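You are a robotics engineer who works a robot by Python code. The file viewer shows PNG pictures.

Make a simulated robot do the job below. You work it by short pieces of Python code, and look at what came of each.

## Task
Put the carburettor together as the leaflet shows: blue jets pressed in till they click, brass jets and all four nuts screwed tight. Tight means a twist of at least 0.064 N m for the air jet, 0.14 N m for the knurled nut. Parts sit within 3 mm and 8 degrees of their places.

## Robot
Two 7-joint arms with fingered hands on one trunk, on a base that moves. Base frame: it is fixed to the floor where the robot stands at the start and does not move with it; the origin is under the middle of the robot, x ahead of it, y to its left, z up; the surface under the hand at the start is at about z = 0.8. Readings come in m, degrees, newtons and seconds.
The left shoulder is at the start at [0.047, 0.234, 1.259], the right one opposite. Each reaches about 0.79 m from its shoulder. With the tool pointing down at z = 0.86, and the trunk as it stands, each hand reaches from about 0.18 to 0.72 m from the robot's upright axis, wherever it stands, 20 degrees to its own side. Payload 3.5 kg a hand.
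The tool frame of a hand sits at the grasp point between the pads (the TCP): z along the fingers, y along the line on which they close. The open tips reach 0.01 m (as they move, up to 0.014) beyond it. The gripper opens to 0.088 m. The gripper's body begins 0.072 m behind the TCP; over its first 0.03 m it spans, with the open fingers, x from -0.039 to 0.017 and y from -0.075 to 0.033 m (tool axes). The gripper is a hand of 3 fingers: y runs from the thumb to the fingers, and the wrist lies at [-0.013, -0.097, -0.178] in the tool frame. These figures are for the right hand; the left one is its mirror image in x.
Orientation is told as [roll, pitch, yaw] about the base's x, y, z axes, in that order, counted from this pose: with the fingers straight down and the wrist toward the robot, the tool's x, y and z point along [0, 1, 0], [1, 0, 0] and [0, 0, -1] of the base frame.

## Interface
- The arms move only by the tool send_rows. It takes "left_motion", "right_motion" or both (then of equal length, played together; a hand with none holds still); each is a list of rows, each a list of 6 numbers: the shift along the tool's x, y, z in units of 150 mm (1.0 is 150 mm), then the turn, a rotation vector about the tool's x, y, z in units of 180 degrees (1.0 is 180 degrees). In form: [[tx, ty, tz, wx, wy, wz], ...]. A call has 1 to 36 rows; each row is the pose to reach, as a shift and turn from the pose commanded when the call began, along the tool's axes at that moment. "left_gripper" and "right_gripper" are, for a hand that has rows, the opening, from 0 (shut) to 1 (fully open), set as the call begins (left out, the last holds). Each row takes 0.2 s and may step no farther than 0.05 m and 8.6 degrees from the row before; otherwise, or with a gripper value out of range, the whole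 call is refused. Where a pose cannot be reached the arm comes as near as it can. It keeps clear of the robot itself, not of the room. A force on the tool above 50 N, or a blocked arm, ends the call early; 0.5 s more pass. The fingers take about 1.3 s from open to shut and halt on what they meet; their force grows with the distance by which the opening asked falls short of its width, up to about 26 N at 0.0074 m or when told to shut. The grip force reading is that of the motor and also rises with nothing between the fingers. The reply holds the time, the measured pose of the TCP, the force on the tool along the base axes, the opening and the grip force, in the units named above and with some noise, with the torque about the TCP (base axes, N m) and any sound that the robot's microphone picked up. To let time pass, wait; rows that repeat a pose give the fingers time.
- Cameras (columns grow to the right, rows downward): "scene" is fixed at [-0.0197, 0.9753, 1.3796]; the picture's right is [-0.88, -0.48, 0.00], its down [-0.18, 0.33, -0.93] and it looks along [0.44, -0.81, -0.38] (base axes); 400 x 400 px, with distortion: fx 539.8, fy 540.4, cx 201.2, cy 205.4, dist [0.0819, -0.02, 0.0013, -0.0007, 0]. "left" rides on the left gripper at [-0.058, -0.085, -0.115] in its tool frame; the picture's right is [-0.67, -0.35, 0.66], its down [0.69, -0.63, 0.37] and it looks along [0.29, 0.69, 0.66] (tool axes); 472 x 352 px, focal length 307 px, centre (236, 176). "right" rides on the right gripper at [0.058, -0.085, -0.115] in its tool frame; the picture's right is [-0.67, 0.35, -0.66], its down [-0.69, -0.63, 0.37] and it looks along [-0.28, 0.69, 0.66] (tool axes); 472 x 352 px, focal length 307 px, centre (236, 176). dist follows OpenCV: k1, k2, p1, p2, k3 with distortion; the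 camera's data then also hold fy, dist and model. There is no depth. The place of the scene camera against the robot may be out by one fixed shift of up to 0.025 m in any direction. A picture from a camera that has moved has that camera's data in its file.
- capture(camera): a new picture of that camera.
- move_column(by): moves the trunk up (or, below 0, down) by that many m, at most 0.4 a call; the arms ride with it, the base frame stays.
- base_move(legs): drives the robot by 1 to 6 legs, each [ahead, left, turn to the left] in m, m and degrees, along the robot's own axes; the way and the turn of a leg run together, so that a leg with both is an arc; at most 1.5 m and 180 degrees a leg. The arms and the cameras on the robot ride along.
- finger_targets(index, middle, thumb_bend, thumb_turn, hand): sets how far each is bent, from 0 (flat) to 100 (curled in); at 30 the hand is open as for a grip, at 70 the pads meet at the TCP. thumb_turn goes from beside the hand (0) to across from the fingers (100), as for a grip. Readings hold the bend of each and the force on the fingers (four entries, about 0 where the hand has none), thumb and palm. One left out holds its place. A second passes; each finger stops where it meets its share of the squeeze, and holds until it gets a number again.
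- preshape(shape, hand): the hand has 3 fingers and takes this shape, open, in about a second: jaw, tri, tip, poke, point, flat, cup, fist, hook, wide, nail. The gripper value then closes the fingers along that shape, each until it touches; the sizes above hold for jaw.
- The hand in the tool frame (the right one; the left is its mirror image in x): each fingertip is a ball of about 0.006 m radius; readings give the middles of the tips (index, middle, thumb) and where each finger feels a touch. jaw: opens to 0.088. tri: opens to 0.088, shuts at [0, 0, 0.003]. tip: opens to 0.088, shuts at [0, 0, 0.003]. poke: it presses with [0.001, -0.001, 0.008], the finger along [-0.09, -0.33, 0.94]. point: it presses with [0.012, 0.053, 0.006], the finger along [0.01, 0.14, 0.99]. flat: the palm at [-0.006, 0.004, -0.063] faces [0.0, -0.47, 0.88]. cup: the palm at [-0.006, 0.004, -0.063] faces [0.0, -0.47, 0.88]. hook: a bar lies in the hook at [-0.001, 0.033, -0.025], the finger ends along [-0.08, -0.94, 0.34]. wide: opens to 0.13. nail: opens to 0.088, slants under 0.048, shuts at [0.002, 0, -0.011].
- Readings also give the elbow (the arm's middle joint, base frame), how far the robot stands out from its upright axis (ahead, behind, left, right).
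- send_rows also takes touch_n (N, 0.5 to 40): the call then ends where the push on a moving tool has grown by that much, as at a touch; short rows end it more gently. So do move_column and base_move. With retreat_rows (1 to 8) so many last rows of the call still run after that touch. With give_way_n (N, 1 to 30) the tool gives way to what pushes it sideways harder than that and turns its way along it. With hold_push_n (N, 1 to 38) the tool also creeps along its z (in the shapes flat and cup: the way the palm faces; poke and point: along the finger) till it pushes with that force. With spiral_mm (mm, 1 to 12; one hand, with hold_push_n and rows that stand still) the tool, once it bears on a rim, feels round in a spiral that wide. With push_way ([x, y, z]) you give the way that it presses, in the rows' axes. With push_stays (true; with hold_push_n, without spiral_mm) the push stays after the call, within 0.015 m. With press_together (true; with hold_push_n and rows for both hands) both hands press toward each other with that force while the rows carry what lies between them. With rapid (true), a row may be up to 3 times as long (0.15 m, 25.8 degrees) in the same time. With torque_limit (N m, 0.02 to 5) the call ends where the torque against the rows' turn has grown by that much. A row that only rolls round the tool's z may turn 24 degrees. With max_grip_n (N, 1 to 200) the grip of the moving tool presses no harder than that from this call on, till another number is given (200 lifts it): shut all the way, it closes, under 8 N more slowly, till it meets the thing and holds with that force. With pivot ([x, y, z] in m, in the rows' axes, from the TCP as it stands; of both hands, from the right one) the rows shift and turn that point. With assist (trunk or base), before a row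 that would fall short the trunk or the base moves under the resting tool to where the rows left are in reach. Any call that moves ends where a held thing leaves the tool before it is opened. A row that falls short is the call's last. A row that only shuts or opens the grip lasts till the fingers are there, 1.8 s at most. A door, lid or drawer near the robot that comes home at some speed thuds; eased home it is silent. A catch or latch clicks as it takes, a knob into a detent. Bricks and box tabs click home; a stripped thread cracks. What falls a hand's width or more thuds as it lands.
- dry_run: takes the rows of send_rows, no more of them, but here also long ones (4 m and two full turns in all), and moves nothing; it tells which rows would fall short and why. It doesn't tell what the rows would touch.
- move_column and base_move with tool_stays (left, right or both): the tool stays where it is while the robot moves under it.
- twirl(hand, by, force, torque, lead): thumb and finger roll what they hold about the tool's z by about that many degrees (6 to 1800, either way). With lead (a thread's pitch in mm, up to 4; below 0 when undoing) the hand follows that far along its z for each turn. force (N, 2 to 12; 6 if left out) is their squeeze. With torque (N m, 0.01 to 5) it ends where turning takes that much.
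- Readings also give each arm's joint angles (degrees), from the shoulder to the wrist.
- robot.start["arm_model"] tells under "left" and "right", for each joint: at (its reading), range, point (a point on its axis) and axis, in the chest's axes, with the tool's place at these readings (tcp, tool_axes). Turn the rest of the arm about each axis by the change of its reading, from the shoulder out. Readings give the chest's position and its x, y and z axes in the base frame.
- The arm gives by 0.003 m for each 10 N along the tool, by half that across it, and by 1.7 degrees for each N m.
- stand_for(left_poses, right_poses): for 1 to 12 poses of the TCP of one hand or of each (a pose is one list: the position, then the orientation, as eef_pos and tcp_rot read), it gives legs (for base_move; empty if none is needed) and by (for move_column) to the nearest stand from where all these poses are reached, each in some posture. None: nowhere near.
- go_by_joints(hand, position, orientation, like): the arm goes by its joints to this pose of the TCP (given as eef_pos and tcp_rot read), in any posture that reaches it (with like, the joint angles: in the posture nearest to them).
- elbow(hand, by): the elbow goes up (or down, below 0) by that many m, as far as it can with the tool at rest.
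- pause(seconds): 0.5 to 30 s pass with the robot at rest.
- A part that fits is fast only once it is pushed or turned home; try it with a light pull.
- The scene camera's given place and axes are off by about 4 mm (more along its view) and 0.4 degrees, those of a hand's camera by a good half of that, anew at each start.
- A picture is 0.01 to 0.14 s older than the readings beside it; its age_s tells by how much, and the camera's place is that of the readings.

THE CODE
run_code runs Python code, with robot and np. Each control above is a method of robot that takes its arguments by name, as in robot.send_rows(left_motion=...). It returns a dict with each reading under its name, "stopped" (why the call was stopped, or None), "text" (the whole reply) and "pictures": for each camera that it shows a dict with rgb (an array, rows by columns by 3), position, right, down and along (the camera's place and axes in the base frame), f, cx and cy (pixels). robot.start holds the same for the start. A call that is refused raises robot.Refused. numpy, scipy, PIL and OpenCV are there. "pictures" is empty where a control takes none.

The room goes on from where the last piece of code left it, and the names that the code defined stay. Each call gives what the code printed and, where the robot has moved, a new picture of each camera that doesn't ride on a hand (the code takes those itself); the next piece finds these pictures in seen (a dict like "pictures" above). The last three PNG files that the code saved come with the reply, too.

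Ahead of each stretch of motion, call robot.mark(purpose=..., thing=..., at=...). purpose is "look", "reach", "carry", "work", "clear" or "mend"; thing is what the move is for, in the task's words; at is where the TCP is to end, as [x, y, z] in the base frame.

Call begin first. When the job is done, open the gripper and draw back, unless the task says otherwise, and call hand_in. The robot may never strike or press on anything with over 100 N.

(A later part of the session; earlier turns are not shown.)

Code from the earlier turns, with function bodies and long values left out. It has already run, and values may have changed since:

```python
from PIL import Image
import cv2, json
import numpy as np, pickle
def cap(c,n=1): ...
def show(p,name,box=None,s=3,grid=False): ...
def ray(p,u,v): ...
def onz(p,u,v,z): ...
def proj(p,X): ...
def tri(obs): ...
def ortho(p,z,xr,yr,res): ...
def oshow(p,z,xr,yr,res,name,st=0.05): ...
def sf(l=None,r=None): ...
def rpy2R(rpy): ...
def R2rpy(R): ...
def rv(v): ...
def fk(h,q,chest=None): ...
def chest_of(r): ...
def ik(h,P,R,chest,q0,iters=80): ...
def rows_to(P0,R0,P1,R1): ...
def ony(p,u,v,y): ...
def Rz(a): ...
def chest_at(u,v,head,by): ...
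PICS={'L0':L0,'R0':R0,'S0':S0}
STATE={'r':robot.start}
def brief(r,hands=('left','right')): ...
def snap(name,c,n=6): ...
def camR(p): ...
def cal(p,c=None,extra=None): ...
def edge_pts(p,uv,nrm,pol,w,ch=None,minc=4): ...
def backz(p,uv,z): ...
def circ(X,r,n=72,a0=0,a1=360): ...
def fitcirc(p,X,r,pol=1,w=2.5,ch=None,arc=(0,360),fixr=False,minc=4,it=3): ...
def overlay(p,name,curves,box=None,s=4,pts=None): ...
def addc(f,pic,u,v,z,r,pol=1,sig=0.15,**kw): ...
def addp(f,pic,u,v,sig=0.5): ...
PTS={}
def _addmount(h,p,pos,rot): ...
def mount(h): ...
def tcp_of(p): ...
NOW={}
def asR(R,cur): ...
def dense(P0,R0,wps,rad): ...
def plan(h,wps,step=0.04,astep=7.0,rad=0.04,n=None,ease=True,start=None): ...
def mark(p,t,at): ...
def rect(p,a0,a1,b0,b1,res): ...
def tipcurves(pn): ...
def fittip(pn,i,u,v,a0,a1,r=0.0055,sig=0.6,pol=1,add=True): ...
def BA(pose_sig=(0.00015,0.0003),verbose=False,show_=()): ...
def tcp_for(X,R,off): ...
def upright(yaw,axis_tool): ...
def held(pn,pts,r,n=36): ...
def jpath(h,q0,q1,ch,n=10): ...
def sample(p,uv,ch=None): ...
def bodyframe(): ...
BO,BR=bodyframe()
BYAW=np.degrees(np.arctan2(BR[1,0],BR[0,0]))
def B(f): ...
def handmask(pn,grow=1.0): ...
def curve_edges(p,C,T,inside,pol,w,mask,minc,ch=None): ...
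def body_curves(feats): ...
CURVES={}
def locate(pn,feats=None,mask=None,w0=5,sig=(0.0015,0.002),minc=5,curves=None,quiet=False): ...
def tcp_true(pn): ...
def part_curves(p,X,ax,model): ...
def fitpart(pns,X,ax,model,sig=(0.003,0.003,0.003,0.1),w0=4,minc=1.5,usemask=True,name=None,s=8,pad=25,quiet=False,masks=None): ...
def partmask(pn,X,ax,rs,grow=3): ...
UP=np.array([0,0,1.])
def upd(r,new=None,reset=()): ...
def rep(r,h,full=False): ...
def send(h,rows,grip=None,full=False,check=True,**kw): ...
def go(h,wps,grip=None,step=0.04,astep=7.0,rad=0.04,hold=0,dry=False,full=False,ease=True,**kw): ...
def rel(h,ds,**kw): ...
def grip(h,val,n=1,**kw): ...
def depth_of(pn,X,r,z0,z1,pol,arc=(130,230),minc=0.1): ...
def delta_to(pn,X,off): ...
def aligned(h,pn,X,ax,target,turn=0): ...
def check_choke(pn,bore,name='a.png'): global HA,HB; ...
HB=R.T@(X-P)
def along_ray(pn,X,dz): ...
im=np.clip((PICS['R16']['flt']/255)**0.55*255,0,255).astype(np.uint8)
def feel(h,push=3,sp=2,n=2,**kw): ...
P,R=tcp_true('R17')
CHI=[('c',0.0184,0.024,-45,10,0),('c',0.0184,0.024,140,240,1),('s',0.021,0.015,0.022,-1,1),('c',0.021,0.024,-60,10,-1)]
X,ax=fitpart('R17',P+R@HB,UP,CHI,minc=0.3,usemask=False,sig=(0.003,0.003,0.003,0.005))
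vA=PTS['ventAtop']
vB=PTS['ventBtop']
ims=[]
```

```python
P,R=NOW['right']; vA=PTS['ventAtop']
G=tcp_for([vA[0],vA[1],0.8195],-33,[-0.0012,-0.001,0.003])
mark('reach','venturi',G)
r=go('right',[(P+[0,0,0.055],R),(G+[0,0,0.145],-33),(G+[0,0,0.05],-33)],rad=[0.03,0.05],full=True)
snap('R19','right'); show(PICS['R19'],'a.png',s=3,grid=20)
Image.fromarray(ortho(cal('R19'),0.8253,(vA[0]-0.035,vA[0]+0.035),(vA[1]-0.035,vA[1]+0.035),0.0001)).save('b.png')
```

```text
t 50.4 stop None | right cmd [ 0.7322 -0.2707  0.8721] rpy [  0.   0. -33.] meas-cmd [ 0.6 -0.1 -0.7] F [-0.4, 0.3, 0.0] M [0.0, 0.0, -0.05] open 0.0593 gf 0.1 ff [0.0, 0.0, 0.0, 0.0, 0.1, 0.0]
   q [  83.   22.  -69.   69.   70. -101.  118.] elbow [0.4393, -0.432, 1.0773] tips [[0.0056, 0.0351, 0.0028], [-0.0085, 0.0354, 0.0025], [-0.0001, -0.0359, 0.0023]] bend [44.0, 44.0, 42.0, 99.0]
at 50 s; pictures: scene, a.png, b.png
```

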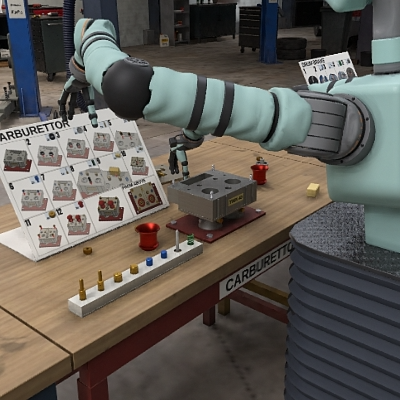

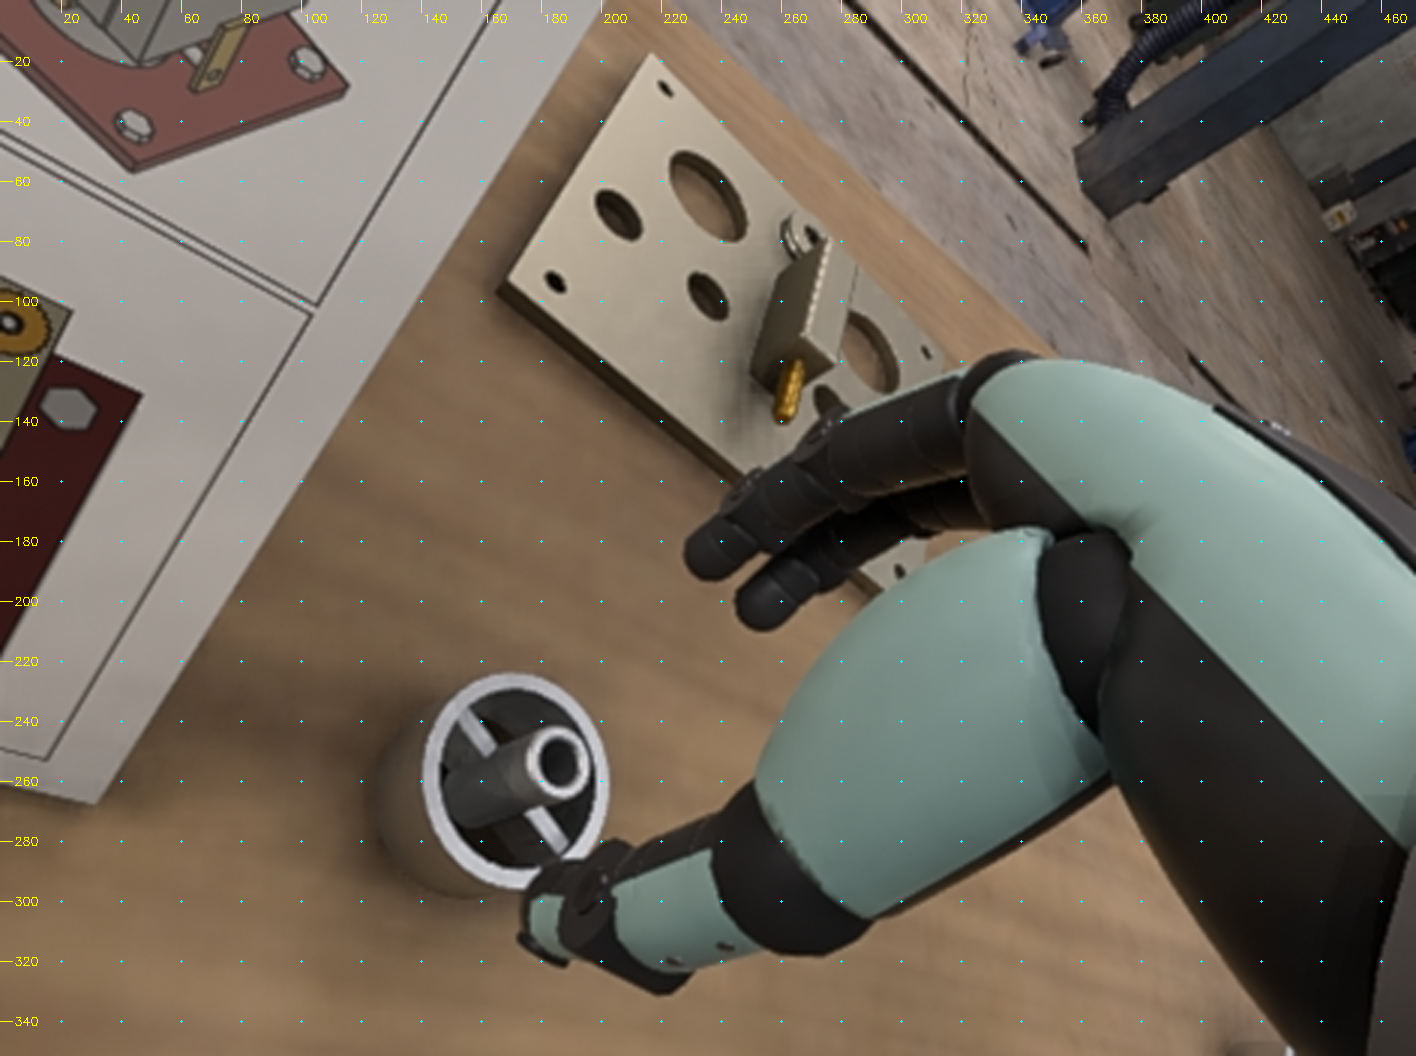

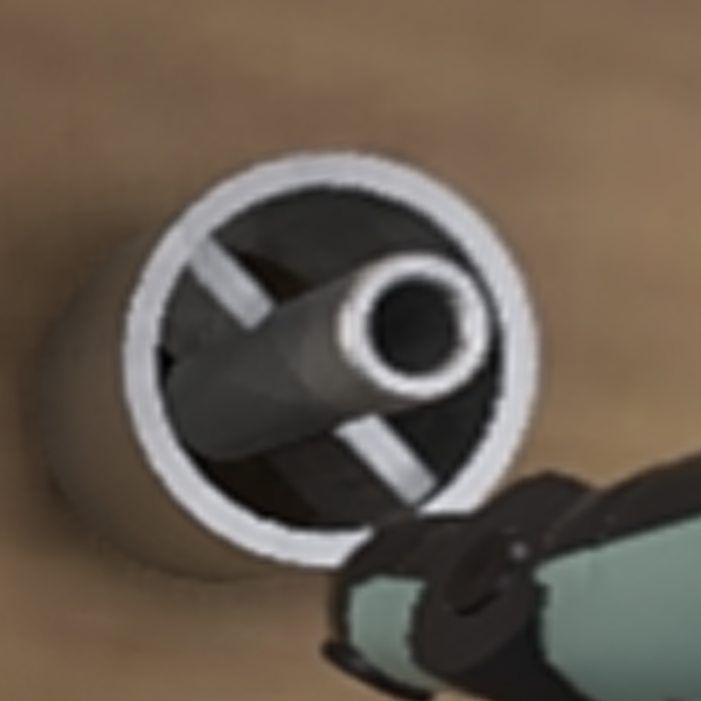

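```python
p=cal('R19')
for z in [0.8253,0.823,0.821]:
    o=fitcirc('R19',onz(p,171.5,259.5,z),0.0209,pol=-1,arc=(-110,170)); i=fitcirc('R19',o['X'],0.0173,pol=1,arc=(-60,150)); print(z,o['X'],o['r'],i['r'],o['med'])
    for zz in [z-0.024,z-0.022,z-0.020]:
        b=fitcirc('R19',[o['X'][0],o['X'][1],zz],o['r'],pol=1,arc=(70,150),fixr=True,minc=0.5); print('   bottom',round(z-zz,4),b['X'],b['med'])
    for zz in [z+0.012,z+0.014]:
        t=fitcirc('R19',onz(p,185.3,253.5,zz),0.0068,pol=-1); ti=fitcirc('R19',t['X'],0.0045,pol=1); print('   tube',round(zz-z,4),t['X'],t['r'],ti['r'])
def bar_angle(pn,X,guess):
    p=cal(pn); best=[]
    for dz in np.arange(-0.004,0.0005,0.0005):
        for a in np.arange(guess-20,guess+20,0.5):
            e=np.array([np.cos(np.radians(a)),np.sin(np.radians(a)),0]); n=np.cross(UP,e); rr=np.r_[np.linspace(0.009,0.015,8),-np.linspace(0.009,0.015,8)][:,None]
            v=[np.sqrt(np.maximum(sample(p,proj(p,X+[0,0,dz]+rr*e+n*k)),0)) for k in (-0.0025,-0.001,0,0.001,0.0025)]
            best.append(((v[1]+v[2]+v[3]-1.5*v[0]-1.5*v[4]).mean(),a,dz))
    return max(best)
o=fitcirc('R19',onz(p,171.5,259.5,0.8215),0.0212,pol=-1,arc=(-110,170)); print(o['X'],o['r'],bar_angle('R19',o['X'],41))
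```

```text
0.8253 [ 0.7294 -0.2691  0.8253] 0.020558423493627364 0.017547896679738908 0.05899133882685913
   bottom 0.024 [ 0.7291 -0.2678  0.8013] 0.1939868925974731
   bottom 0.022 [ 0.7302 -0.2682  0.8033] 0.3812132859523801
   bottom 0.02 [ 0.7299 -0.2674  0.8053] 0.3911102314856042
   tube 0.012 [ 0.7299 -0.2701  0.8373] 0.006353161973448817 0.004944661703521113
   tube 0.014 [ 0.7294 -0.2688  0.8393] 0.0062679857440162395 0.004878368944921076
0.823 [ 0.73   -0.2704  0.823 ] 0.02085179489080291 0.01779830600160501 0.05902308956051566
   bottom 0.024 [ 0.7308 -0.2701  0.799 ] 0.2741872293726836
   bottom 0.022 [ 0.7304 -0.2694  0.801 ] 0.2790845217946534
   bottom 0.02 [ 0.7303 -0.2686  0.803 ] 0.3576710383377088
   tube 0.012 [ 0.7305 -0.2716  0.835 ] 0.006451114590404492 0.005020898424889202
   tube 0.014 [ 0.73   -0.2703  0.837 ] 0.006365938426747628 0.004954605546547564
0.821 [ 0.7304 -0.2716  0.821 ] 0.021106879421685525 0.01801605324141378 0.05909226300164472
   bottom 0.024 [ 0.7311 -0.2712  0.797 ] 0.2714453037486115
   bottom 0.022 [ 0.7308 -0.2704  0.799 ] 0.2646533599102955
   bottom 0.02 [ 0.7308 -0.2698  0.801 ] 0.300117321437887
   tube 0.012 [ 0.7309 -0.2729  0.833 ] 0.006536290799268481 0.0050871910980081385
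   tube 0.014 [ 0.7305 -0.2716  0.835 ] 0.006451114590404492 0.005020898424889202
[ 0.7303 -0.2713  0.8215] 0.021043122428790112 (np.float64(33.998652195185365), np.float64(42.5), np.float64(-0.004))
at 50 s; pictures: none, as the robot has not moved
```

```python
o=fitcirc('R19',onz(p,171.5,259.5,0.8222),0.021,pol=-1,arc=(-110,170))
d=delta_to('R19',o['X']-[0,0,0.0055],[-0.0012,-0.001,0.003]); print(d)
mark('reach','venturi',NOW['right'][0]+d)
r=rel('right',[[d[0],d[1],d[2]*0.5],d],step=0.022,rad=0.01)
r=grip('right',0,max_grip_n=12)
snap('R20','right')
VEN=[('c',0.021,0.024,-70,15,-1),('c',0.018,0.024,-70,15,1),('c',0.018,0.024,215,280,1),('c',0.0064,0.038,-110,-20,-1),('c',0.005,0.038,-150,0,1),('s',0.021,0.004,0.02,-1,0)]
P,R=tcp_true('R20'); X,ax=fitpart('R20',P+R@[-0.0012,-0.001,0.0215],UP,VEN,name='a.png',usemask=False); HB=R.T@(X-P);HA=R.T@ax; print(HB,HA)
```

```text
[-0.0012  0.0004 -0.0519]
t 52.2 stop None | right cmd [ 0.7308 -0.2704  0.8202] rpy [  0.    0.1 -32.9] meas-cmd [-0.4 -0.4  0.3] F [1.2, 0.5, 0.0] M [0.01, 0.03, 0.01] open 0.0593 gf 0.0 ff [0.1, 0.1, 0.1, 0.0, 0.1, 0.0]
t 53.7 stop None | right cmd [ 0.7307 -0.2705  0.8203] rpy [  0.    0.1 -32.9] meas-cmd [-0.3 -0.3  0.2] F [-0.1, 0.3, 0.4] M [0.01, 0.0, -0.03] open 0.0347 gf 8.2 ff [4.5, 1.7, 0.0, 0.1, 6.3, 0.0]
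   q [ 79.  19. -72.  65.  64. -94. 117.] elbow [0.4372, -0.4226, 1.0498] tips [[0.0051, 0.0218, 0.0027], [-0.0087, 0.0212, 0.0034], [0.0001, -0.027, 0.0028]] bend [56.0, 56.0, 53.0, 100.0]
   > right_mean force: [0.14, -0.01, 0.04]
   > right_touch: [[0.0048, 0.0182, 0.0027], [-0.0071, 0.0172, 0.0029], [0.0003, -0.0215, 0.0027]]
part [ 0.7269 -0.2689  0.7991] tilt [ 0.02 -0.34] sd [0.24 0.33 0.37] [0.28 0.24] [(14, -0.04), (14, 0.09), (10, 0.13), (3, 0.13), (15, -0.05), (18, -0.05)]
[ 0.0001 -0.0031  0.0218] [-0.0038 -0.0007 -1.    ]
at 54 s; pictures: scene, a.png
```

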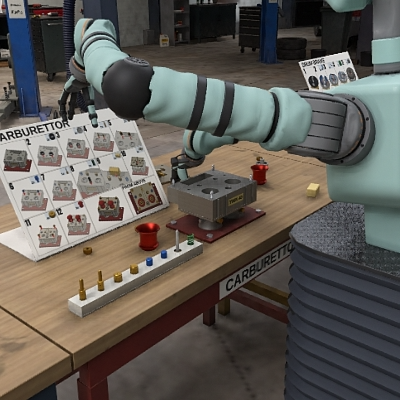

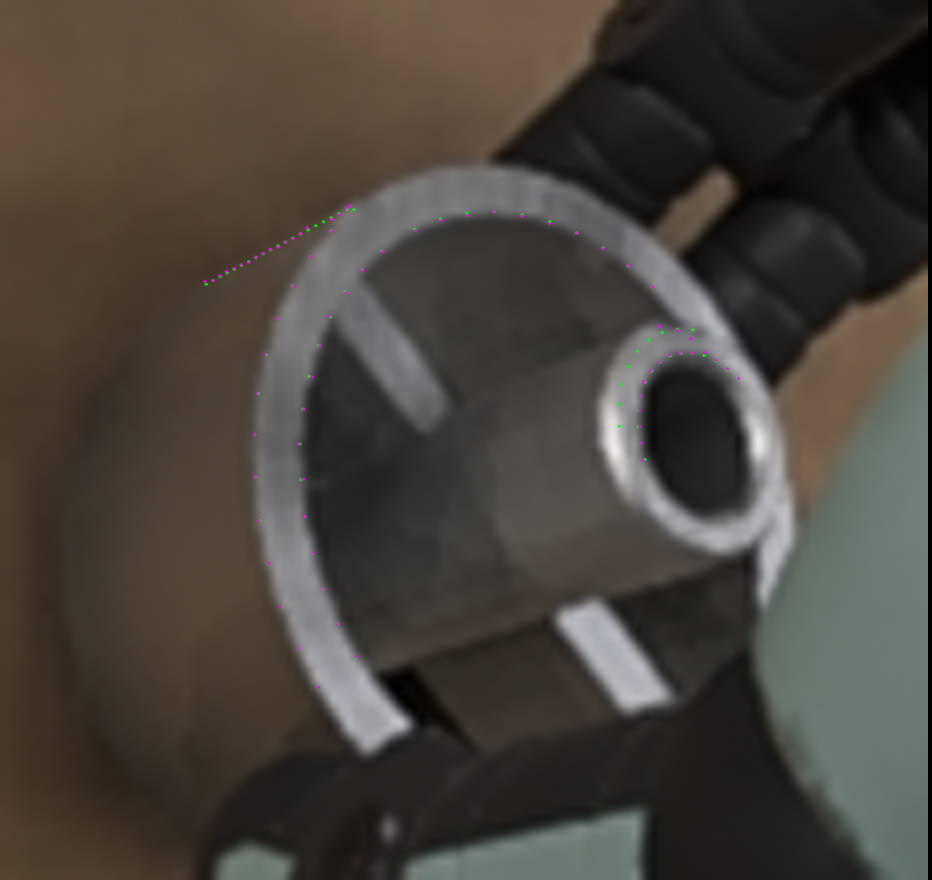

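```python
VEN=[('c',0.021,0.024,-70,15,-1),('c',0.021,0.024,215,270,-1),('c',0.018,0.024,-70,15,1),('c',0.018,0.024,215,280,1),('c',0.007,0.038,-110,40,-1),('c',0.005,0.038,-180,180,1)]
X,ax=fitpart('R20',X,UP,VEN,usemask=False,sig=(0.003,0.003,0.003,0.003)); HB=R.T@(X-P);HA=R.T@ax; print(HB,HA)
ba=bar_angle('R20',X+[0,0,0.022],42); print(ba)
turn=(BYAW+90)-ba[1]; yaw=R2rpy(R)[2]+turn; print(turn,yaw)
P,R=NOW['right']; T=tcp_for(B('boreR')+[0,0.001,0.005],yaw,HB)
mark('carry','venturi',T-[0,0,0.016])
r=go('right',[(P+[0,0,0.145],R),(T+[0,0,0.042],yaw),(T,yaw)],rad=[0.035,0.025],step=0.035,full=True)
def check_ven(pn,bore,name='a.png'):
    global HB,HA
    snap(pn,'right',8); P,R=tcp_of(PICS[pn]); m=partmask(pn,P+R@HB,UP,[(0.022,0),(0.022,0.024),(0.008,0.038)])
    locate(pn,mask=m); P,R=tcp_true(pn); print('true-cmd',np.round((P-NOW['right'][0])*1e3,1),R2rpy(R))
    X,ax=fitpart(pn,P+R@HB,R@HA,VEN,name=name,usemask=False,w0=3,pad=45,s=6); HB=R.T@(X-P); HA=R.T@ax
    print('to bore',np.round((X-B(bore))*1e3,2),np.degrees(ax[:2]),'bar',bar_angle(pn,X+ax*0.022,78)); return X,ax
X,ax=check_ven('R21','boreR')
```

```text
part [ 0.7269 -0.2691  0.7991] tilt [0.08 0.01] sd [0.15 0.21 0.25] [0.15 0.13] [(14, -0.03), (9, 0.0), (14, 0.06), (10, 0.12), (12, -0.64), (30, 0.0)]
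[-0.0001 -0.003   0.0218] [ 0.0019 -0.0033 -1.    ]
(np.float64(25.140026389309874), np.float64(44.0), np.float64(-0.002))
34.00957694252348 1.195610495108717
t 56.8 stop None | right cmd [ 0.5464 -0.2212  0.9258] rpy [-0.   0.   1.2] meas-cmd [-0.6 -0.4 -1. ] F [-0.5, -0.2, -2.1] M [-0.02, -0.06, -0.04] open 0.0321 gf 11.7 ff [7.6, 3.7, 0.0, 0.0, 11.3, 0.1]
   q [  78.   38.  -67.  124.   79. -114.  121.] elbow [0.4075, -0.5199, 1.0834] tips [[0.0061, 0.0215, 0.0037], [-0.0089, 0.0202, 0.0024], [0.0002, -0.0258, 0.0018]] bend [56.0, 57.0, 55.0, 100.0]
   > right_touch: [[0.0058, 0.0178, 0.0048], [-0.0069, 0.0167, 0.0025], [0.0005, -0.022, 0.0024]]
R21 cam adj mm [ 1.41 -0.15  1.41] deg [0.05 0.01 0.1 ] {'boreL': (60, 0.22), 'wellL': (30, 0.1), 'wellR': (13, 0.1), 'idleL': (30, 0.06), 'pump': (30, 0.17)}
true-cmd [ 0.5 -0.4  0.1] [0.0362 0.0186 1.2259]
part [ 0.5441 -0.2216  0.904 ] tilt [0.6  1.61] sd [0.28 0.24 0.28] [0.43 0.25] [(14, 0.03), (5, 0.16), (14, -0.02), (10, -0.03), (12, -0.6), (24, -0.01)]
to bore [0.53 0.68 4.68] [0.6003 1.6098] bar (np.float64(19.41043418264532), np.float64(80.5), np.float64(-0.002))
at 57 s; pictures: scene, a.png
```

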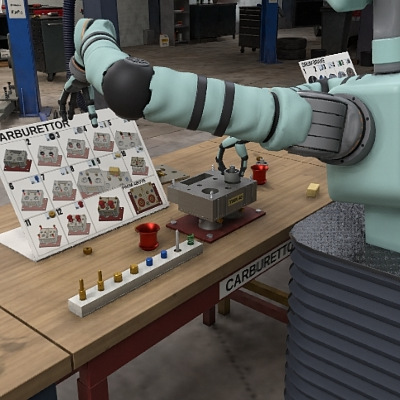

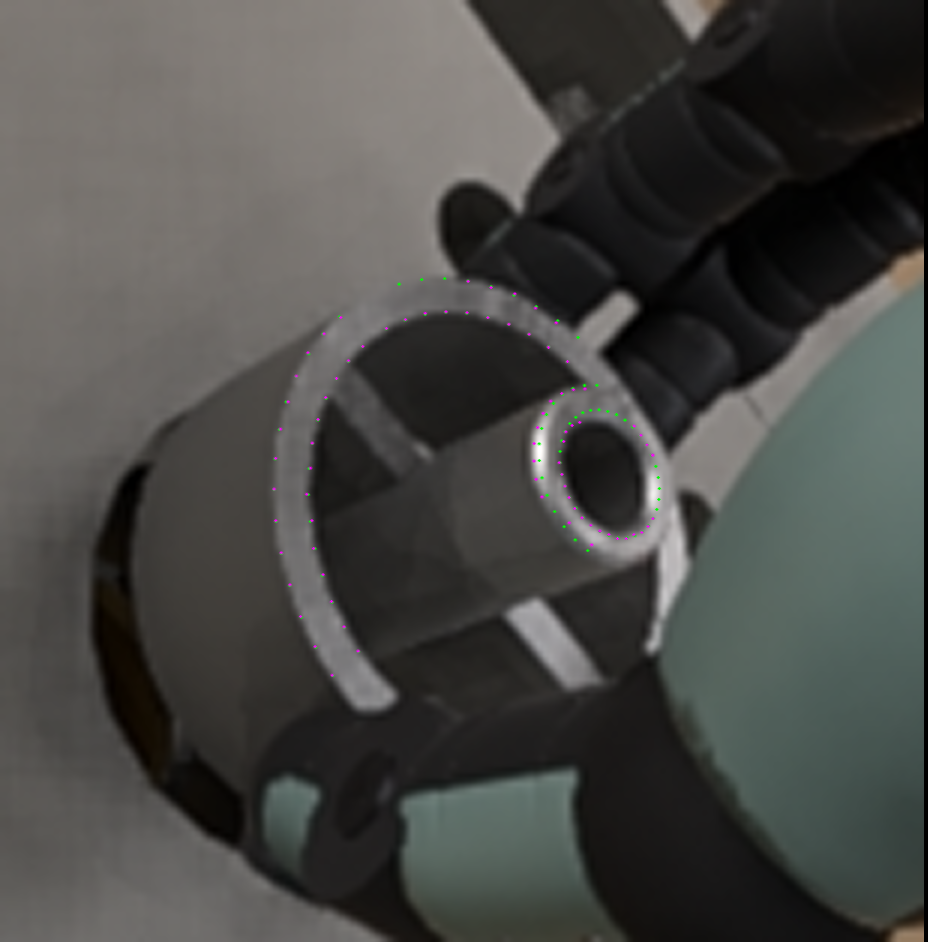

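```python
P1,R1=aligned('right','R21',along_ray('R21',X,-0.001),ax,B('boreR')+[0,0,0.0012],turn=-2.0); print(P1-NOW['right'][0],R2rpy(R1))
mark('carry','venturi',P1-[0,0,0.012])
r=go('right',[(P1,R1)],step=0.004,astep=2.5)
r=feel('right',2.5,2)
snap('R22','right',3); show(PICS['R22'],'a.png',(130,160,300,330),5)
```

```text
[-0.0014 -0.001  -0.0025] [ 1.588  -0.6327 -0.8261]
t 57.5 stop None | right cmd [ 0.5449 -0.2221  0.9235] rpy [ 1.6 -0.6 -0.8] meas-cmd [-0.5  0.5  0.4] F [-1.0, 0.5, -1.0] M [0.01, 0.02, -0.02] open 0.032 gf 11.4 ff [7.8, 3.9, 0.1, 0.0, 11.6, 0.0]
   > right_touch: [[0.0059, 0.0182, 0.0047], [-0.0072, 0.0174, 0.003], [0.0008, -0.022, 0.0025]]
t 62.5 stop stopped in row 2 (right hand): it sank and bears again, or is held from two sides; the commanded pose is now the measured one | right cmd [ 0.5463 -0.2227  0.91  ] rpy [ 1.6 -0.  -0.8] meas-cmd [0. 0. 0.] F [-0.1, 0.7, -0.7] M [-0.03, -0.02, 0.0] open 0.0318 gf 11.6 ff [8.5, 4.3, 0.0, 0.1, 11.8, 0.0]
   q [  76.   38.  -68.  124.   76. -112.  122.] elbow [0.4015, -0.5217, 1.0682] tips [[0.0048, 0.0211, 0.004], [-0.0089, 0.0202, 0.0024], [-0.0007, -0.0258, 0.0027]] bend [56.0, 57.0, 54.0, 100.0]
   > right_mean force: [0.23, -0.16, 0.44]
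   > right_touch: [[0.0055, 0.0182, 0.0027], [-0.0084, 0.0171, 0.0034], [0.0004, -0.0219, 0.0032]]
   > the right tool went since the first touch: [0.0012, -0.0003, -0.0078]
   > stopped in row 2 (right hand): it sank and bears again, or is held from two sides; the commanded pose is now the measured one
at 62 s; pictures: scene, a.png
```

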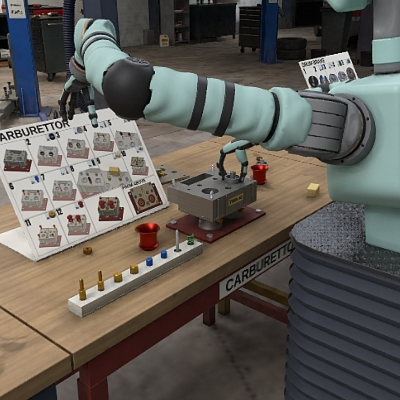

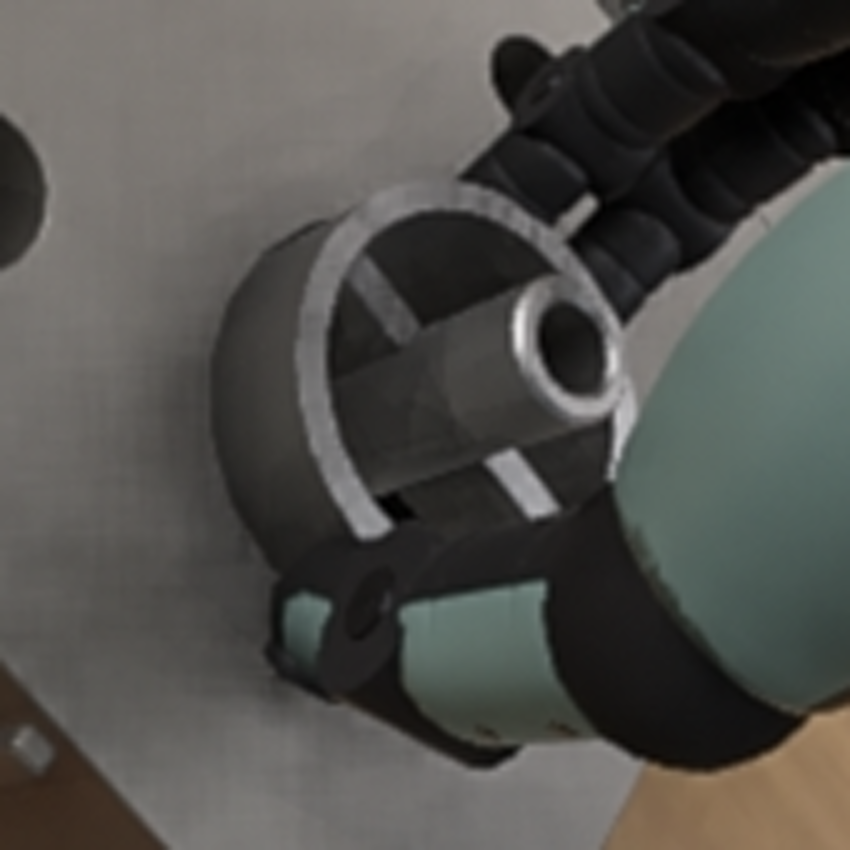

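```python
X,ax=check_ven('R22','boreR',None)
mark('clear','venturi',NOW['right'][0])
r=grip('right',0.66)
snap('R23','right',4); locate('R23',feats=['boreL','wellL','wellR','idleL','pump'],quiet=True)
VS=[('c',0.018,0.024,-80,15,1),('c',0.018,0.024,200,280,1),('c',0.005,0.038,-180,180,1)]
X,ax=fitpart('R23',B('boreR')-[0,0,0.024],UP,VS,sig=(0.0005,0.0005,0.004,0.02),usemask=False,name='a.png',w0=5,s=6); print((X-B('boreR'))*1e3,bar_angle('R23',X+ax*0.022,78))
```

```text
R22 cam adj mm [ 0.74 -0.43  0.4 ] deg [ 0.06 -0.01  0.13] {'boreL': (60, 0.25), 'wellL': (30, 0.09), 'wellR': (16, 0.06), 'idleL': (30, 0.1), 'pump': (30, 0.12)}
true-cmd [ 0.2 -0.4  0.2] [ 1.6298 -0.0655 -0.633 ]
part [ 0.5439 -0.2227  0.8882] tilt [ 0.09 -0.84] sd [0.29 0.23 0.32] [0.43 0.24] [(14, 0.08), (9, -0.07), (14, -0.08), (10, 0.05), (12, -0.42), (24, -0.01)]
to bore [  0.27  -0.45 -11.14] [ 0.0939 -0.8396] bar (np.float64(19.943477470807927), np.float64(75.5), np.float64(-0.002))
t 65.2 stop None | right cmd [ 0.5464 -0.2229  0.9098] rpy [ 1.5 -0.1 -0.8] meas-cmd [ 0.  -0.3 -0.3] F [0.2, -1.0, 2.0] M [-0.05, -0.1, 0.0] open 0.0592 gf 0.0 ff [0.0, 2.6, 0.0, 0.0, 0.0, 0.0]
   q [  76.   38.  -68.  124.   76. -112.  123.] elbow [0.4015, -0.5217, 1.0682] tips [[0.0053, 0.0352, 0.0039], [-0.0093, 0.0336, 0.0027], [0.0004, -0.0352, 0.0032]] bend [43.0, 45.0, 42.0, 99.0]
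   > right_mean force: [0.13, 0.11, 1.0]
   > right_touch: [-, [-0.0121, 0.0336, 0.0105], -]
part [ 0.5434 -0.2226  0.8749] tilt [0.21 0.13] sd [0.3  0.2  0.37] [0.4  0.23] [(15, -0.03), (13, 0.03), (27, -0.01)]
[ -0.1903  -0.3289 -24.4544] (np.float64(20.478557769466274), np.float64(78.5), np.float64(-0.002))
at 65 s; pictures: scene, a.png
```

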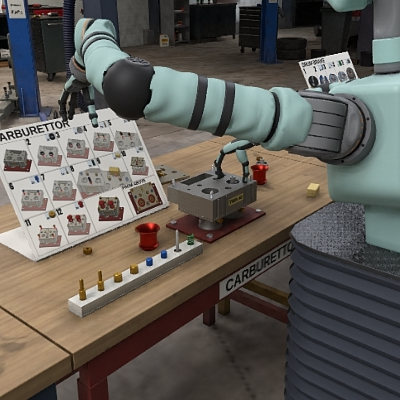

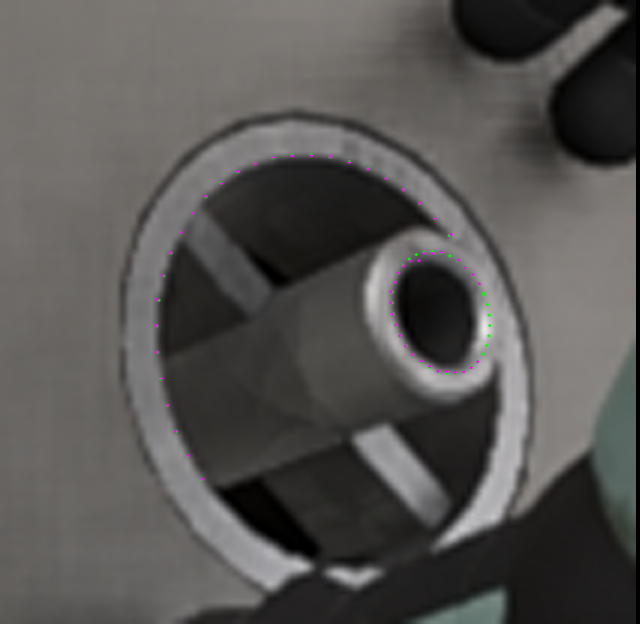

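```python
P,R=NOW['right']; vB=PTS['ventBtop']
G=tcp_for([vB[0],vB[1],0.8175],-45,[-0.0012,-0.001,0.003])
mark('reach','venturi',G)
r=go('right',[(P+[0,0,0.055],R),(G+[0,0.03,0.125],-45),(G+[0,0,0.045],-45)],rad=[0.03,0.05],full=True)
snap('R24','right')
VT=[('c',0.021,0.024,-110,20,-1),('c',0.021,0.024,170,250,-1),('c',0.018,0.024,-150,20,1),('c',0.005,0.038,-180,180,1)]
X,ax=fitpart('R24',[vB[0],vB[1],0.7993],UP,VT,sig=(0.003,0.003,0.001,0.003),usemask=False,name='a.png',w0=5,s=6); ba=bar_angle('R24',X+ax*0.022,5); print(ba)
```

```text
t 69.3 stop None | right cmd [ 0.6289 -0.6198  0.865 ] rpy [  0.    0.  -44.9] meas-cmd [-0.3 -0.3 -0.4] F [-0.5, 0.3, 0.3] M [-0.01, 0.0, 0.02] open 0.0595 gf 0.0 ff [0.1, 0.0, 0.1, 0.1, 0.0, 0.0]
   q [ 58.  68. -54.  91.  68. -83. 100.] elbow [0.2747, -0.6396, 1.0857] tips [[0.0053, 0.0352, 0.0039], [-0.0084, 0.0348, 0.0029], [0.0004, -0.0352, 0.0032]] bend [43.0, 44.0, 42.0, 99.0]
part [ 0.6296 -0.6197  0.7999] tilt [ 0.02 -0.03] sd [0.13 0.25 0.36] [0.14 0.15] [(21, -0.07), (13, -0.0), (28, 0.03), (32, 0.03)]
(np.float64(30.387045967291527), np.float64(5.5), np.float64(-0.0025))
at 69 s; pictures: scene, a.png
```

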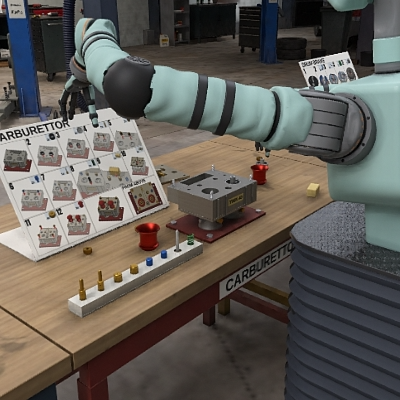

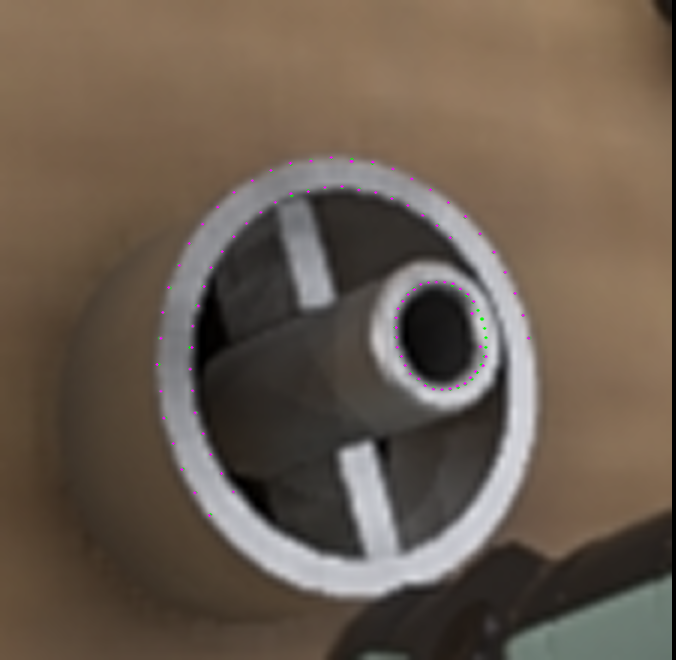

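```python
d=delta_to('R24',X+[0,0,0.024-0.0055],[-0.0005,-0.002,0.003]); print(d)
mark('reach','venturi',NOW['right'][0]+d)
r=rel('right',[[d[0],d[1],d[2]*0.5],d],step=0.022,rad=0.01)
r=grip('right',0,max_grip_n=12)
HB=np.array([-0.0005,-0.0026,0.0218]); HA=np.array([0,0,-1.]); yaw=26
P,R=NOW['right']; T=tcp_for(B('boreL')+[0,0.0005,0.005],yaw,HB)
mark('carry','venturi',T-[0,0,0.016])
r=go('right',[(P+[0,0,0.15],R),(T+[0,0,0.045],yaw),(T,yaw)],rad=[0.06,0.025],full=True)
X,ax=check_ven('R25','boreL')
```

```text
[ 0.0029 -0.0002 -0.0435]
t 70.5 stop None | right cmd [ 0.6315 -0.6203  0.8211] rpy [  0.    0.1 -44.9] meas-cmd [-0.5 -0.6 -0.8] F [0.8, -0.7, -0.1] M [-0.01, 0.04, 0.04] open 0.0595 gf 0.1 ff [0.0, 0.0, 0.1, 0.0, 0.0, 0.0]
t 72.4 stop None | right cmd [ 0.6314 -0.6205  0.8209] rpy [  0.    0.1 -44.9] meas-cmd [-0.3 -0.4 -0.5] F [1.3, 0.2, -0.3] M [-0.01, -0.05, 0.01] open 0.0336 gf 8.5 ff [4.7, 2.6, 0.1, 0.1, 7.2, 0.0]
   q [ 55.  64. -56.  87.  62. -78.  99.] elbow [0.2784, -0.6347, 1.0626] tips [[0.0049, 0.0214, 0.003], [-0.0101, 0.0205, 0.0031], [-0.0005, -0.0273, 0.0025]] bend [56.0, 56.0, 53.0, 100.0]
   > right_mean force: [-0.15, 0.08, 0.06]
   > right_touch: [[0.0042, 0.0175, 0.0031], [-0.0079, 0.0169, 0.0029], [0.0001, -0.0221, 0.0034]]
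t 77.3 stop None | right cmd [ 0.5643 -0.1314  0.9267] rpy [-0.  -0.  25.9] meas-cmd [-0.1  0.9  0.6] F [0.4, 0.5, -0.9] M [0.0, 0.0, -0.01] open 0.0335 gf 11.9 ff [7.8, 4.0, 0.1, 0.0, 11.4, 0.0]
   q [ 80.  27. -65. 112.  74. -96.  89.] elbow [0.4276, -0.4637, 1.0681] tips [[0.0039, 0.0202, 0.0035], [-0.009, 0.0209, 0.0026], [0.001, -0.0262, 0.0016]] bend [56.0, 57.0, 55.0, 100.0]
   > right_touch: [[0.005, 0.0185, 0.0028], [-0.0072, 0.0173, 0.0028], [0.0012, -0.0216, 0.0019]]
R25 cam adj mm [ 2.44  0.25 -1.15] deg [ 0.01 -0.01  0.17] {'boreL': (18, 0.12), 'wellR': (10, 0.06), 'pump': (10, 0.09)}
true-cmd [ 1.7  0.9 -0.2] [-0.1702 -0.1952 25.7917]
part [ 0.5639 -0.1316  0.9054] tilt [-0.08 -0.02] sd [0.31 0.18 0.27] [0.33 0.32] [(13, 0.02), (7, 0.05), (14, -0.03), (10, -0.02), (11, 1.02), (31, -0.06)]
to bore [1.66 2.65 6.06] [-0.0784 -0.0186] bar (np.float64(19.004030369974107), np.float64(75.5), np.float64(-0.002))
at 77 s; pictures: scene, a.png
```

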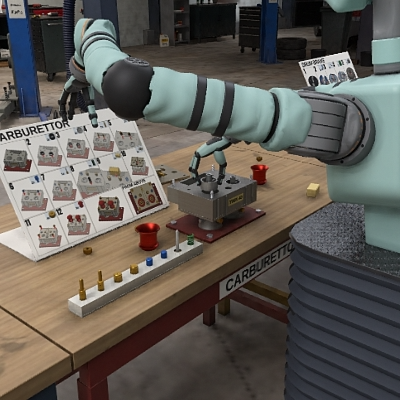

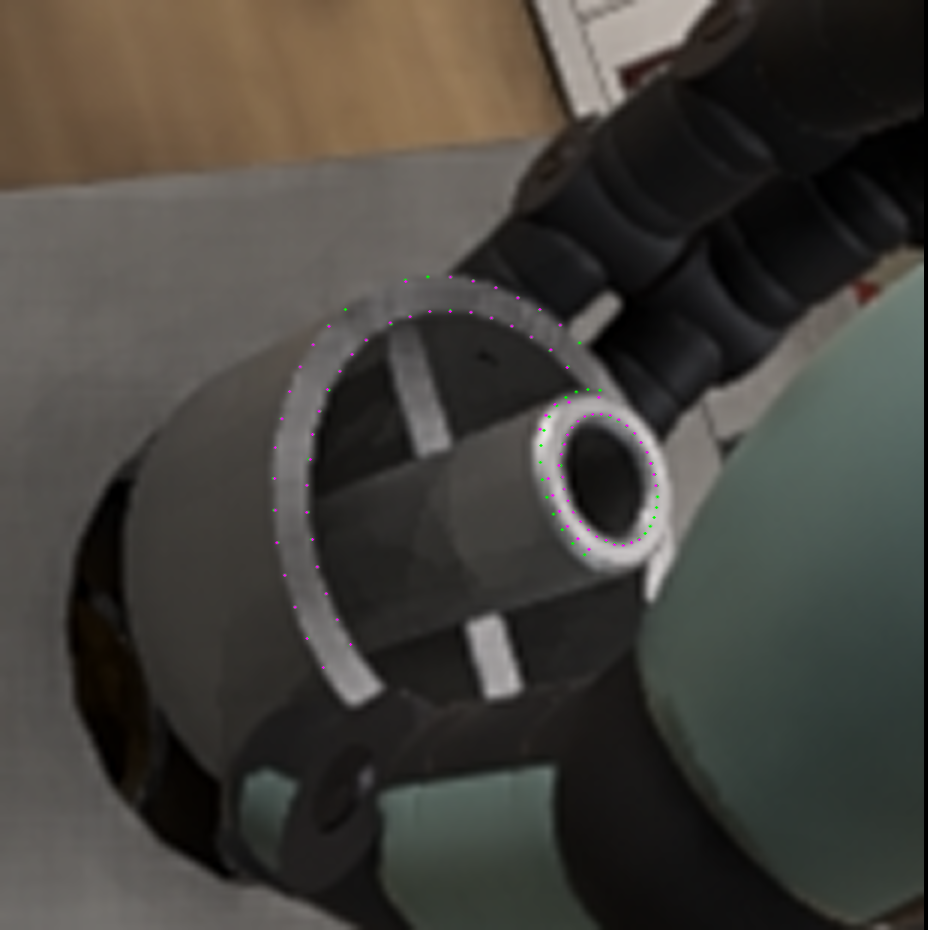

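```python
def line_curve(name,a,b,ins,pol=0,n=40):
    A,Bb=B(a),B(b); t=np.linspace(0,1,n)[:,None]; C=A+(Bb-A)*t; T=np.tile((Bb-A)/np.linalg.norm(Bb-A),(n,1))
    return (name,C,T,C+BR@np.array(ins,float)*0.003,pol)
def measure_line(pn,a,b,ins,w=6):
    _,C,T,I,pol=line_curve('',a,b,ins); p=cal(pn); e,ii,n=curve_edges(p,C,T,I,0,w,handmask(pn),3)
    if len(e)<5: return None
    Q=(backz(p,e,B(a)[2])-BO)@BR*1e3; k=0 if ins[0] else 1; return round(float(np.median(Q[:,k])),2),round(float(np.median(abs(Q[:,k]-np.median(Q[:,k])))),2),len(e)
for nm,a,b,ins in [('left',(-85,87,0),(50,87,0),(0,-1,0)),('right',(-85,-87,0),(50,-87,0),(0,1,0)),('near',(-89,-80,0),(-89,80,0),(1,0,0)),('far',(57,-80,0),(57,80,0),(-1,0,0)),('chnear',(20.5,-48,0),(20.5,48,0),(1,0,0)),('chfar',(51.5,-48,0),(51.5,48,0),(-1,0,0)),('chL',(23,50,0),(49,50,0),(0,-1,0)),('chR',(23,-50,0),(49,-50,0),(0,1,0))]:
    print(nm,[(pn,measure_line(pn,a,b,ins,5)) for pn in ['R5','R6','R9','R11','R18','L2','L0']])
show(PICS['R25'],'a.png',s=3)
```

```text
left [('R5', None), ('R6', (89.9, 0.14, 31)), ('R9', (89.47, 0.25, 28)), ('R11', (89.88, 0.1, 20)), ('R18', (89.85, 0.11, 19)), ('L2', None), ('L0', (90.08, 0.13, 38))]
right [('R5', (-89.9, 0.02, 24)), ('R6', (-89.96, 0.85, 12)), ('R9', (-90.07, 0.19, 13)), ('R11', (-89.07, 0.75, 8)), ('R18', None), ('L2', (-90.02, 0.12, 19)), ('L0', None)]
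near [('R5', None), ('R6', None), ('R9', (-90.53, 0.24, 8)), ('R11', (-90.77, 0.22, 8)), ('R18', (-90.34, 0.4, 9)), ('L2', None), ('L0', None)]
far [('R5', (57.83, 2.42, 12)), ('R6', (61.3, 1.25, 9)), ('R9', (57.93, 0.62, 8)), ('R11', (52.15, 0.37, 28)), ('R18', (52.28, 0.49, 26)), ('L2', (52.32, 0.13, 34)), ('L0', (52.36, 0.21, 27))]
chnear [('R5', (19.95, 0.03, 16)), ('R6', (19.8, 0.09, 16)), ('R9', None), ('R11', (19.86, 0.06, 34)), ('R18', (20.0, 0.02, 29)), ('L2', (19.7, 0.1, 40)), ('L0', (19.97, 0.04, 22))]
chfar [('R5', (52.21, 0.08, 11)), ('R6', None), ('R9', None), ('R11', (52.09, 0.12, 32)), ('R18', (52.24, 0.33, 28)), ('L2', (52.27, 0.08, 40)), ('L0', (52.26, 0.07, 25))]
chL [('R5', None), ('R6', (50.31, 0.03, 40)), ('R9', None), ('R11', (50.05, 0.05, 40)), ('R18', (50.09, 0.04, 40)), ('L2', (50.13, 0.05, 40)), ('L0', (50.17, 0.03, 40))]
chR [('R5', (-50.33, 0.02, 40)), ('R6', None), ('R9', (-50.05, 0.07, 10)), ('R11', None), ('R18', None), ('L2', (-50.27, 0.06, 40)), ('L0', None)]
at 77 s; pictures: a.png
```

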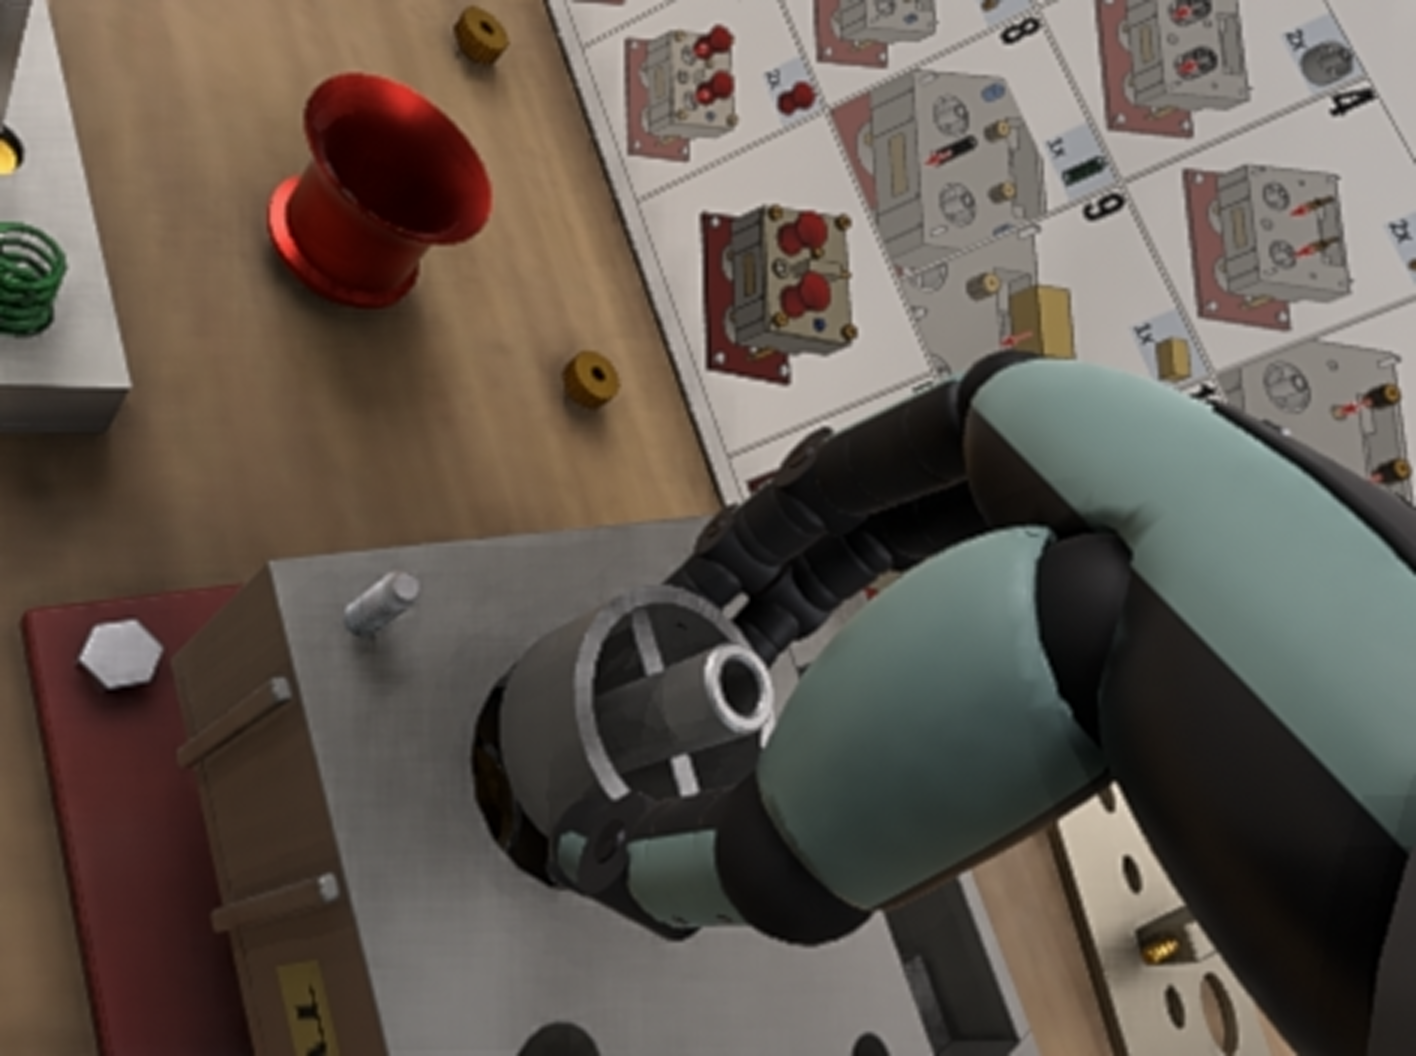

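```python
print([(pn,measure_line(pn,(-95,-80,0),(-95,80,0),(1,0,0),5)) for pn in ['R6','R7','R9','R11','R18','R0','L0']])
print([(pn,measure_line(pn,(58,-80,0),(58,80,0),(-1,0,0),2)) for pn in ['R5','R11','R18','R0','L0','L2','L1']])
```

```text
[('R6', None), ('R7', None), ('R9', None), ('R11', None), ('R18', None), ('R0', (-91.89, 0.03, 28)), ('L0', None)]
[('R5', (57.98, 0.06, 13)), ('R11', (57.81, 0.11, 28)), ('R18', (57.98, 0.07, 24)), ('R0', (57.93, 0.14, 23)), ('L0', (58.07, 0.37, 27)), ('L2', (57.46, 0.46, 29)), ('L1', (57.56, 0.21, 39))]
at 77 s; pictures: none, as the robot has not moved
```

```python
CURVES['edges']=lambda:[line_curve('left',(-88,90,0),(54,90,0),(0,-1,0)),line_curve('right',(-88,-90,0),(54,-90,0),(0,1,0)),line_curve('near',(-92,-86,0),(-92,86,0),(1,0,0),-1),line_curve('far',(58,-70,0),(58,70,0),(-1,0,0),0,20)]
CURVES['chamber']=lambda:[line_curve('chn',(19.9,-47,0),(19.9,47,0),(1,0,0),1,25),line_curve('chf',(52.15,-47,0),(52.15,47,0),(-1,0,0),1,25),line_curve('chL',(23,50.15,0),(49,50.15,0),(0,-1,0),1,12),line_curve('chR',(23,-50.15,0),(49,-50.15,0),(0,1,0),1,12)]
P,R=tcp_true('R25'); m=partmask('R25',P+R@HB,UP,[(0.022,0),(0.022,0.024),(0.008,0.038)])
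locate('R25',feats=['boreL','wellR','pump','edges','chamber'],mask=m); P,R=tcp_true('R25'); print('true-cmd',np.round((P-NOW['right'][0])*1e3,1))
X,ax=P+R@HB,R@HA; print((X-B('boreL'))*1e3)
P1,R1=aligned('right','R25',X,ax,B('boreL')+[0,0,0.0012],turn=2.0); print(P1-NOW['right'][0],R2rpy(R1))
mark('carry','venturi',P1-[0,0,0.012])
r=go('right',[(P1,R1)],step=0.004,astep=2.5)
r=feel('right',2.5,2)
snap('R26','right',3); show(PICS['R26'],'a.png',(130,160,300,330),5)
```

```text
R25 cam adj mm [ 2.3   0.43 -0.92] deg [0.   0.02 0.17] {'boreL': (16, 0.13), 'wellR': (10, 0.05), 'pump': (10, 0.21), 'left': (27, 0.17), 'near': (16, 0.1), 'far': (5, 0.06), 'chn': (8, 0.07), 'chf': (10, 0.09)}
true-cmd [ 1.5  1.1 -0.1]
[1.458  2.8124 6.2543]
[-0.0015 -0.0027 -0.0051] [-0.0053  0.0223 27.9473]
t 78.1 stop None | right cmd [ 0.5633 -0.1339  0.9216] rpy [-0.  0. 28.] meas-cmd [0.9 0.5 0. ] F [-0.4, -1.0, -1.4] M [0.01, -0.01, -0.02] open 0.0335 gf 12.1 ff [7.8, 3.9, 0.0, 0.0, 11.4, 0.0]
   > right_touch: [[0.0053, 0.0188, 0.0034], [-0.0066, 0.0177, 0.0031], [0.0005, -0.0218, 0.0027]]
t 97.8 stop None | right cmd [ 0.5649 -0.1333  0.913 ] rpy [-0.2 -0.  28.1] meas-cmd [0. 0. 0.] F [0.7, -0.2, -0.9] M [0.01, 0.0, 0.02] open 0.0332 gf 11.7 ff [7.0, 4.6, 0.0, 0.0, 11.3, 0.0]
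   q [ 78.  27. -66. 111.  72. -93.  85.] elbow [0.4238, -0.4679, 1.0555] tips [[0.0039, 0.0202, 0.0035], [-0.009, 0.0209, 0.0026], [-0.0009, -0.0263, 0.0026]] bend [56.0, 58.0, 55.0, 100.0]
   > right_mean force: [-0.06, 0.39, 0.77]
   > right_touch: [[0.0042, 0.0183, 0.0033], [-0.0081, 0.0173, 0.003], [0.0002, -0.022, 0.0027]]
   > the right tool went since the first touch: [0.0006, 0.0006, 0.003]
at 98 s; pictures: scene, a.png
```

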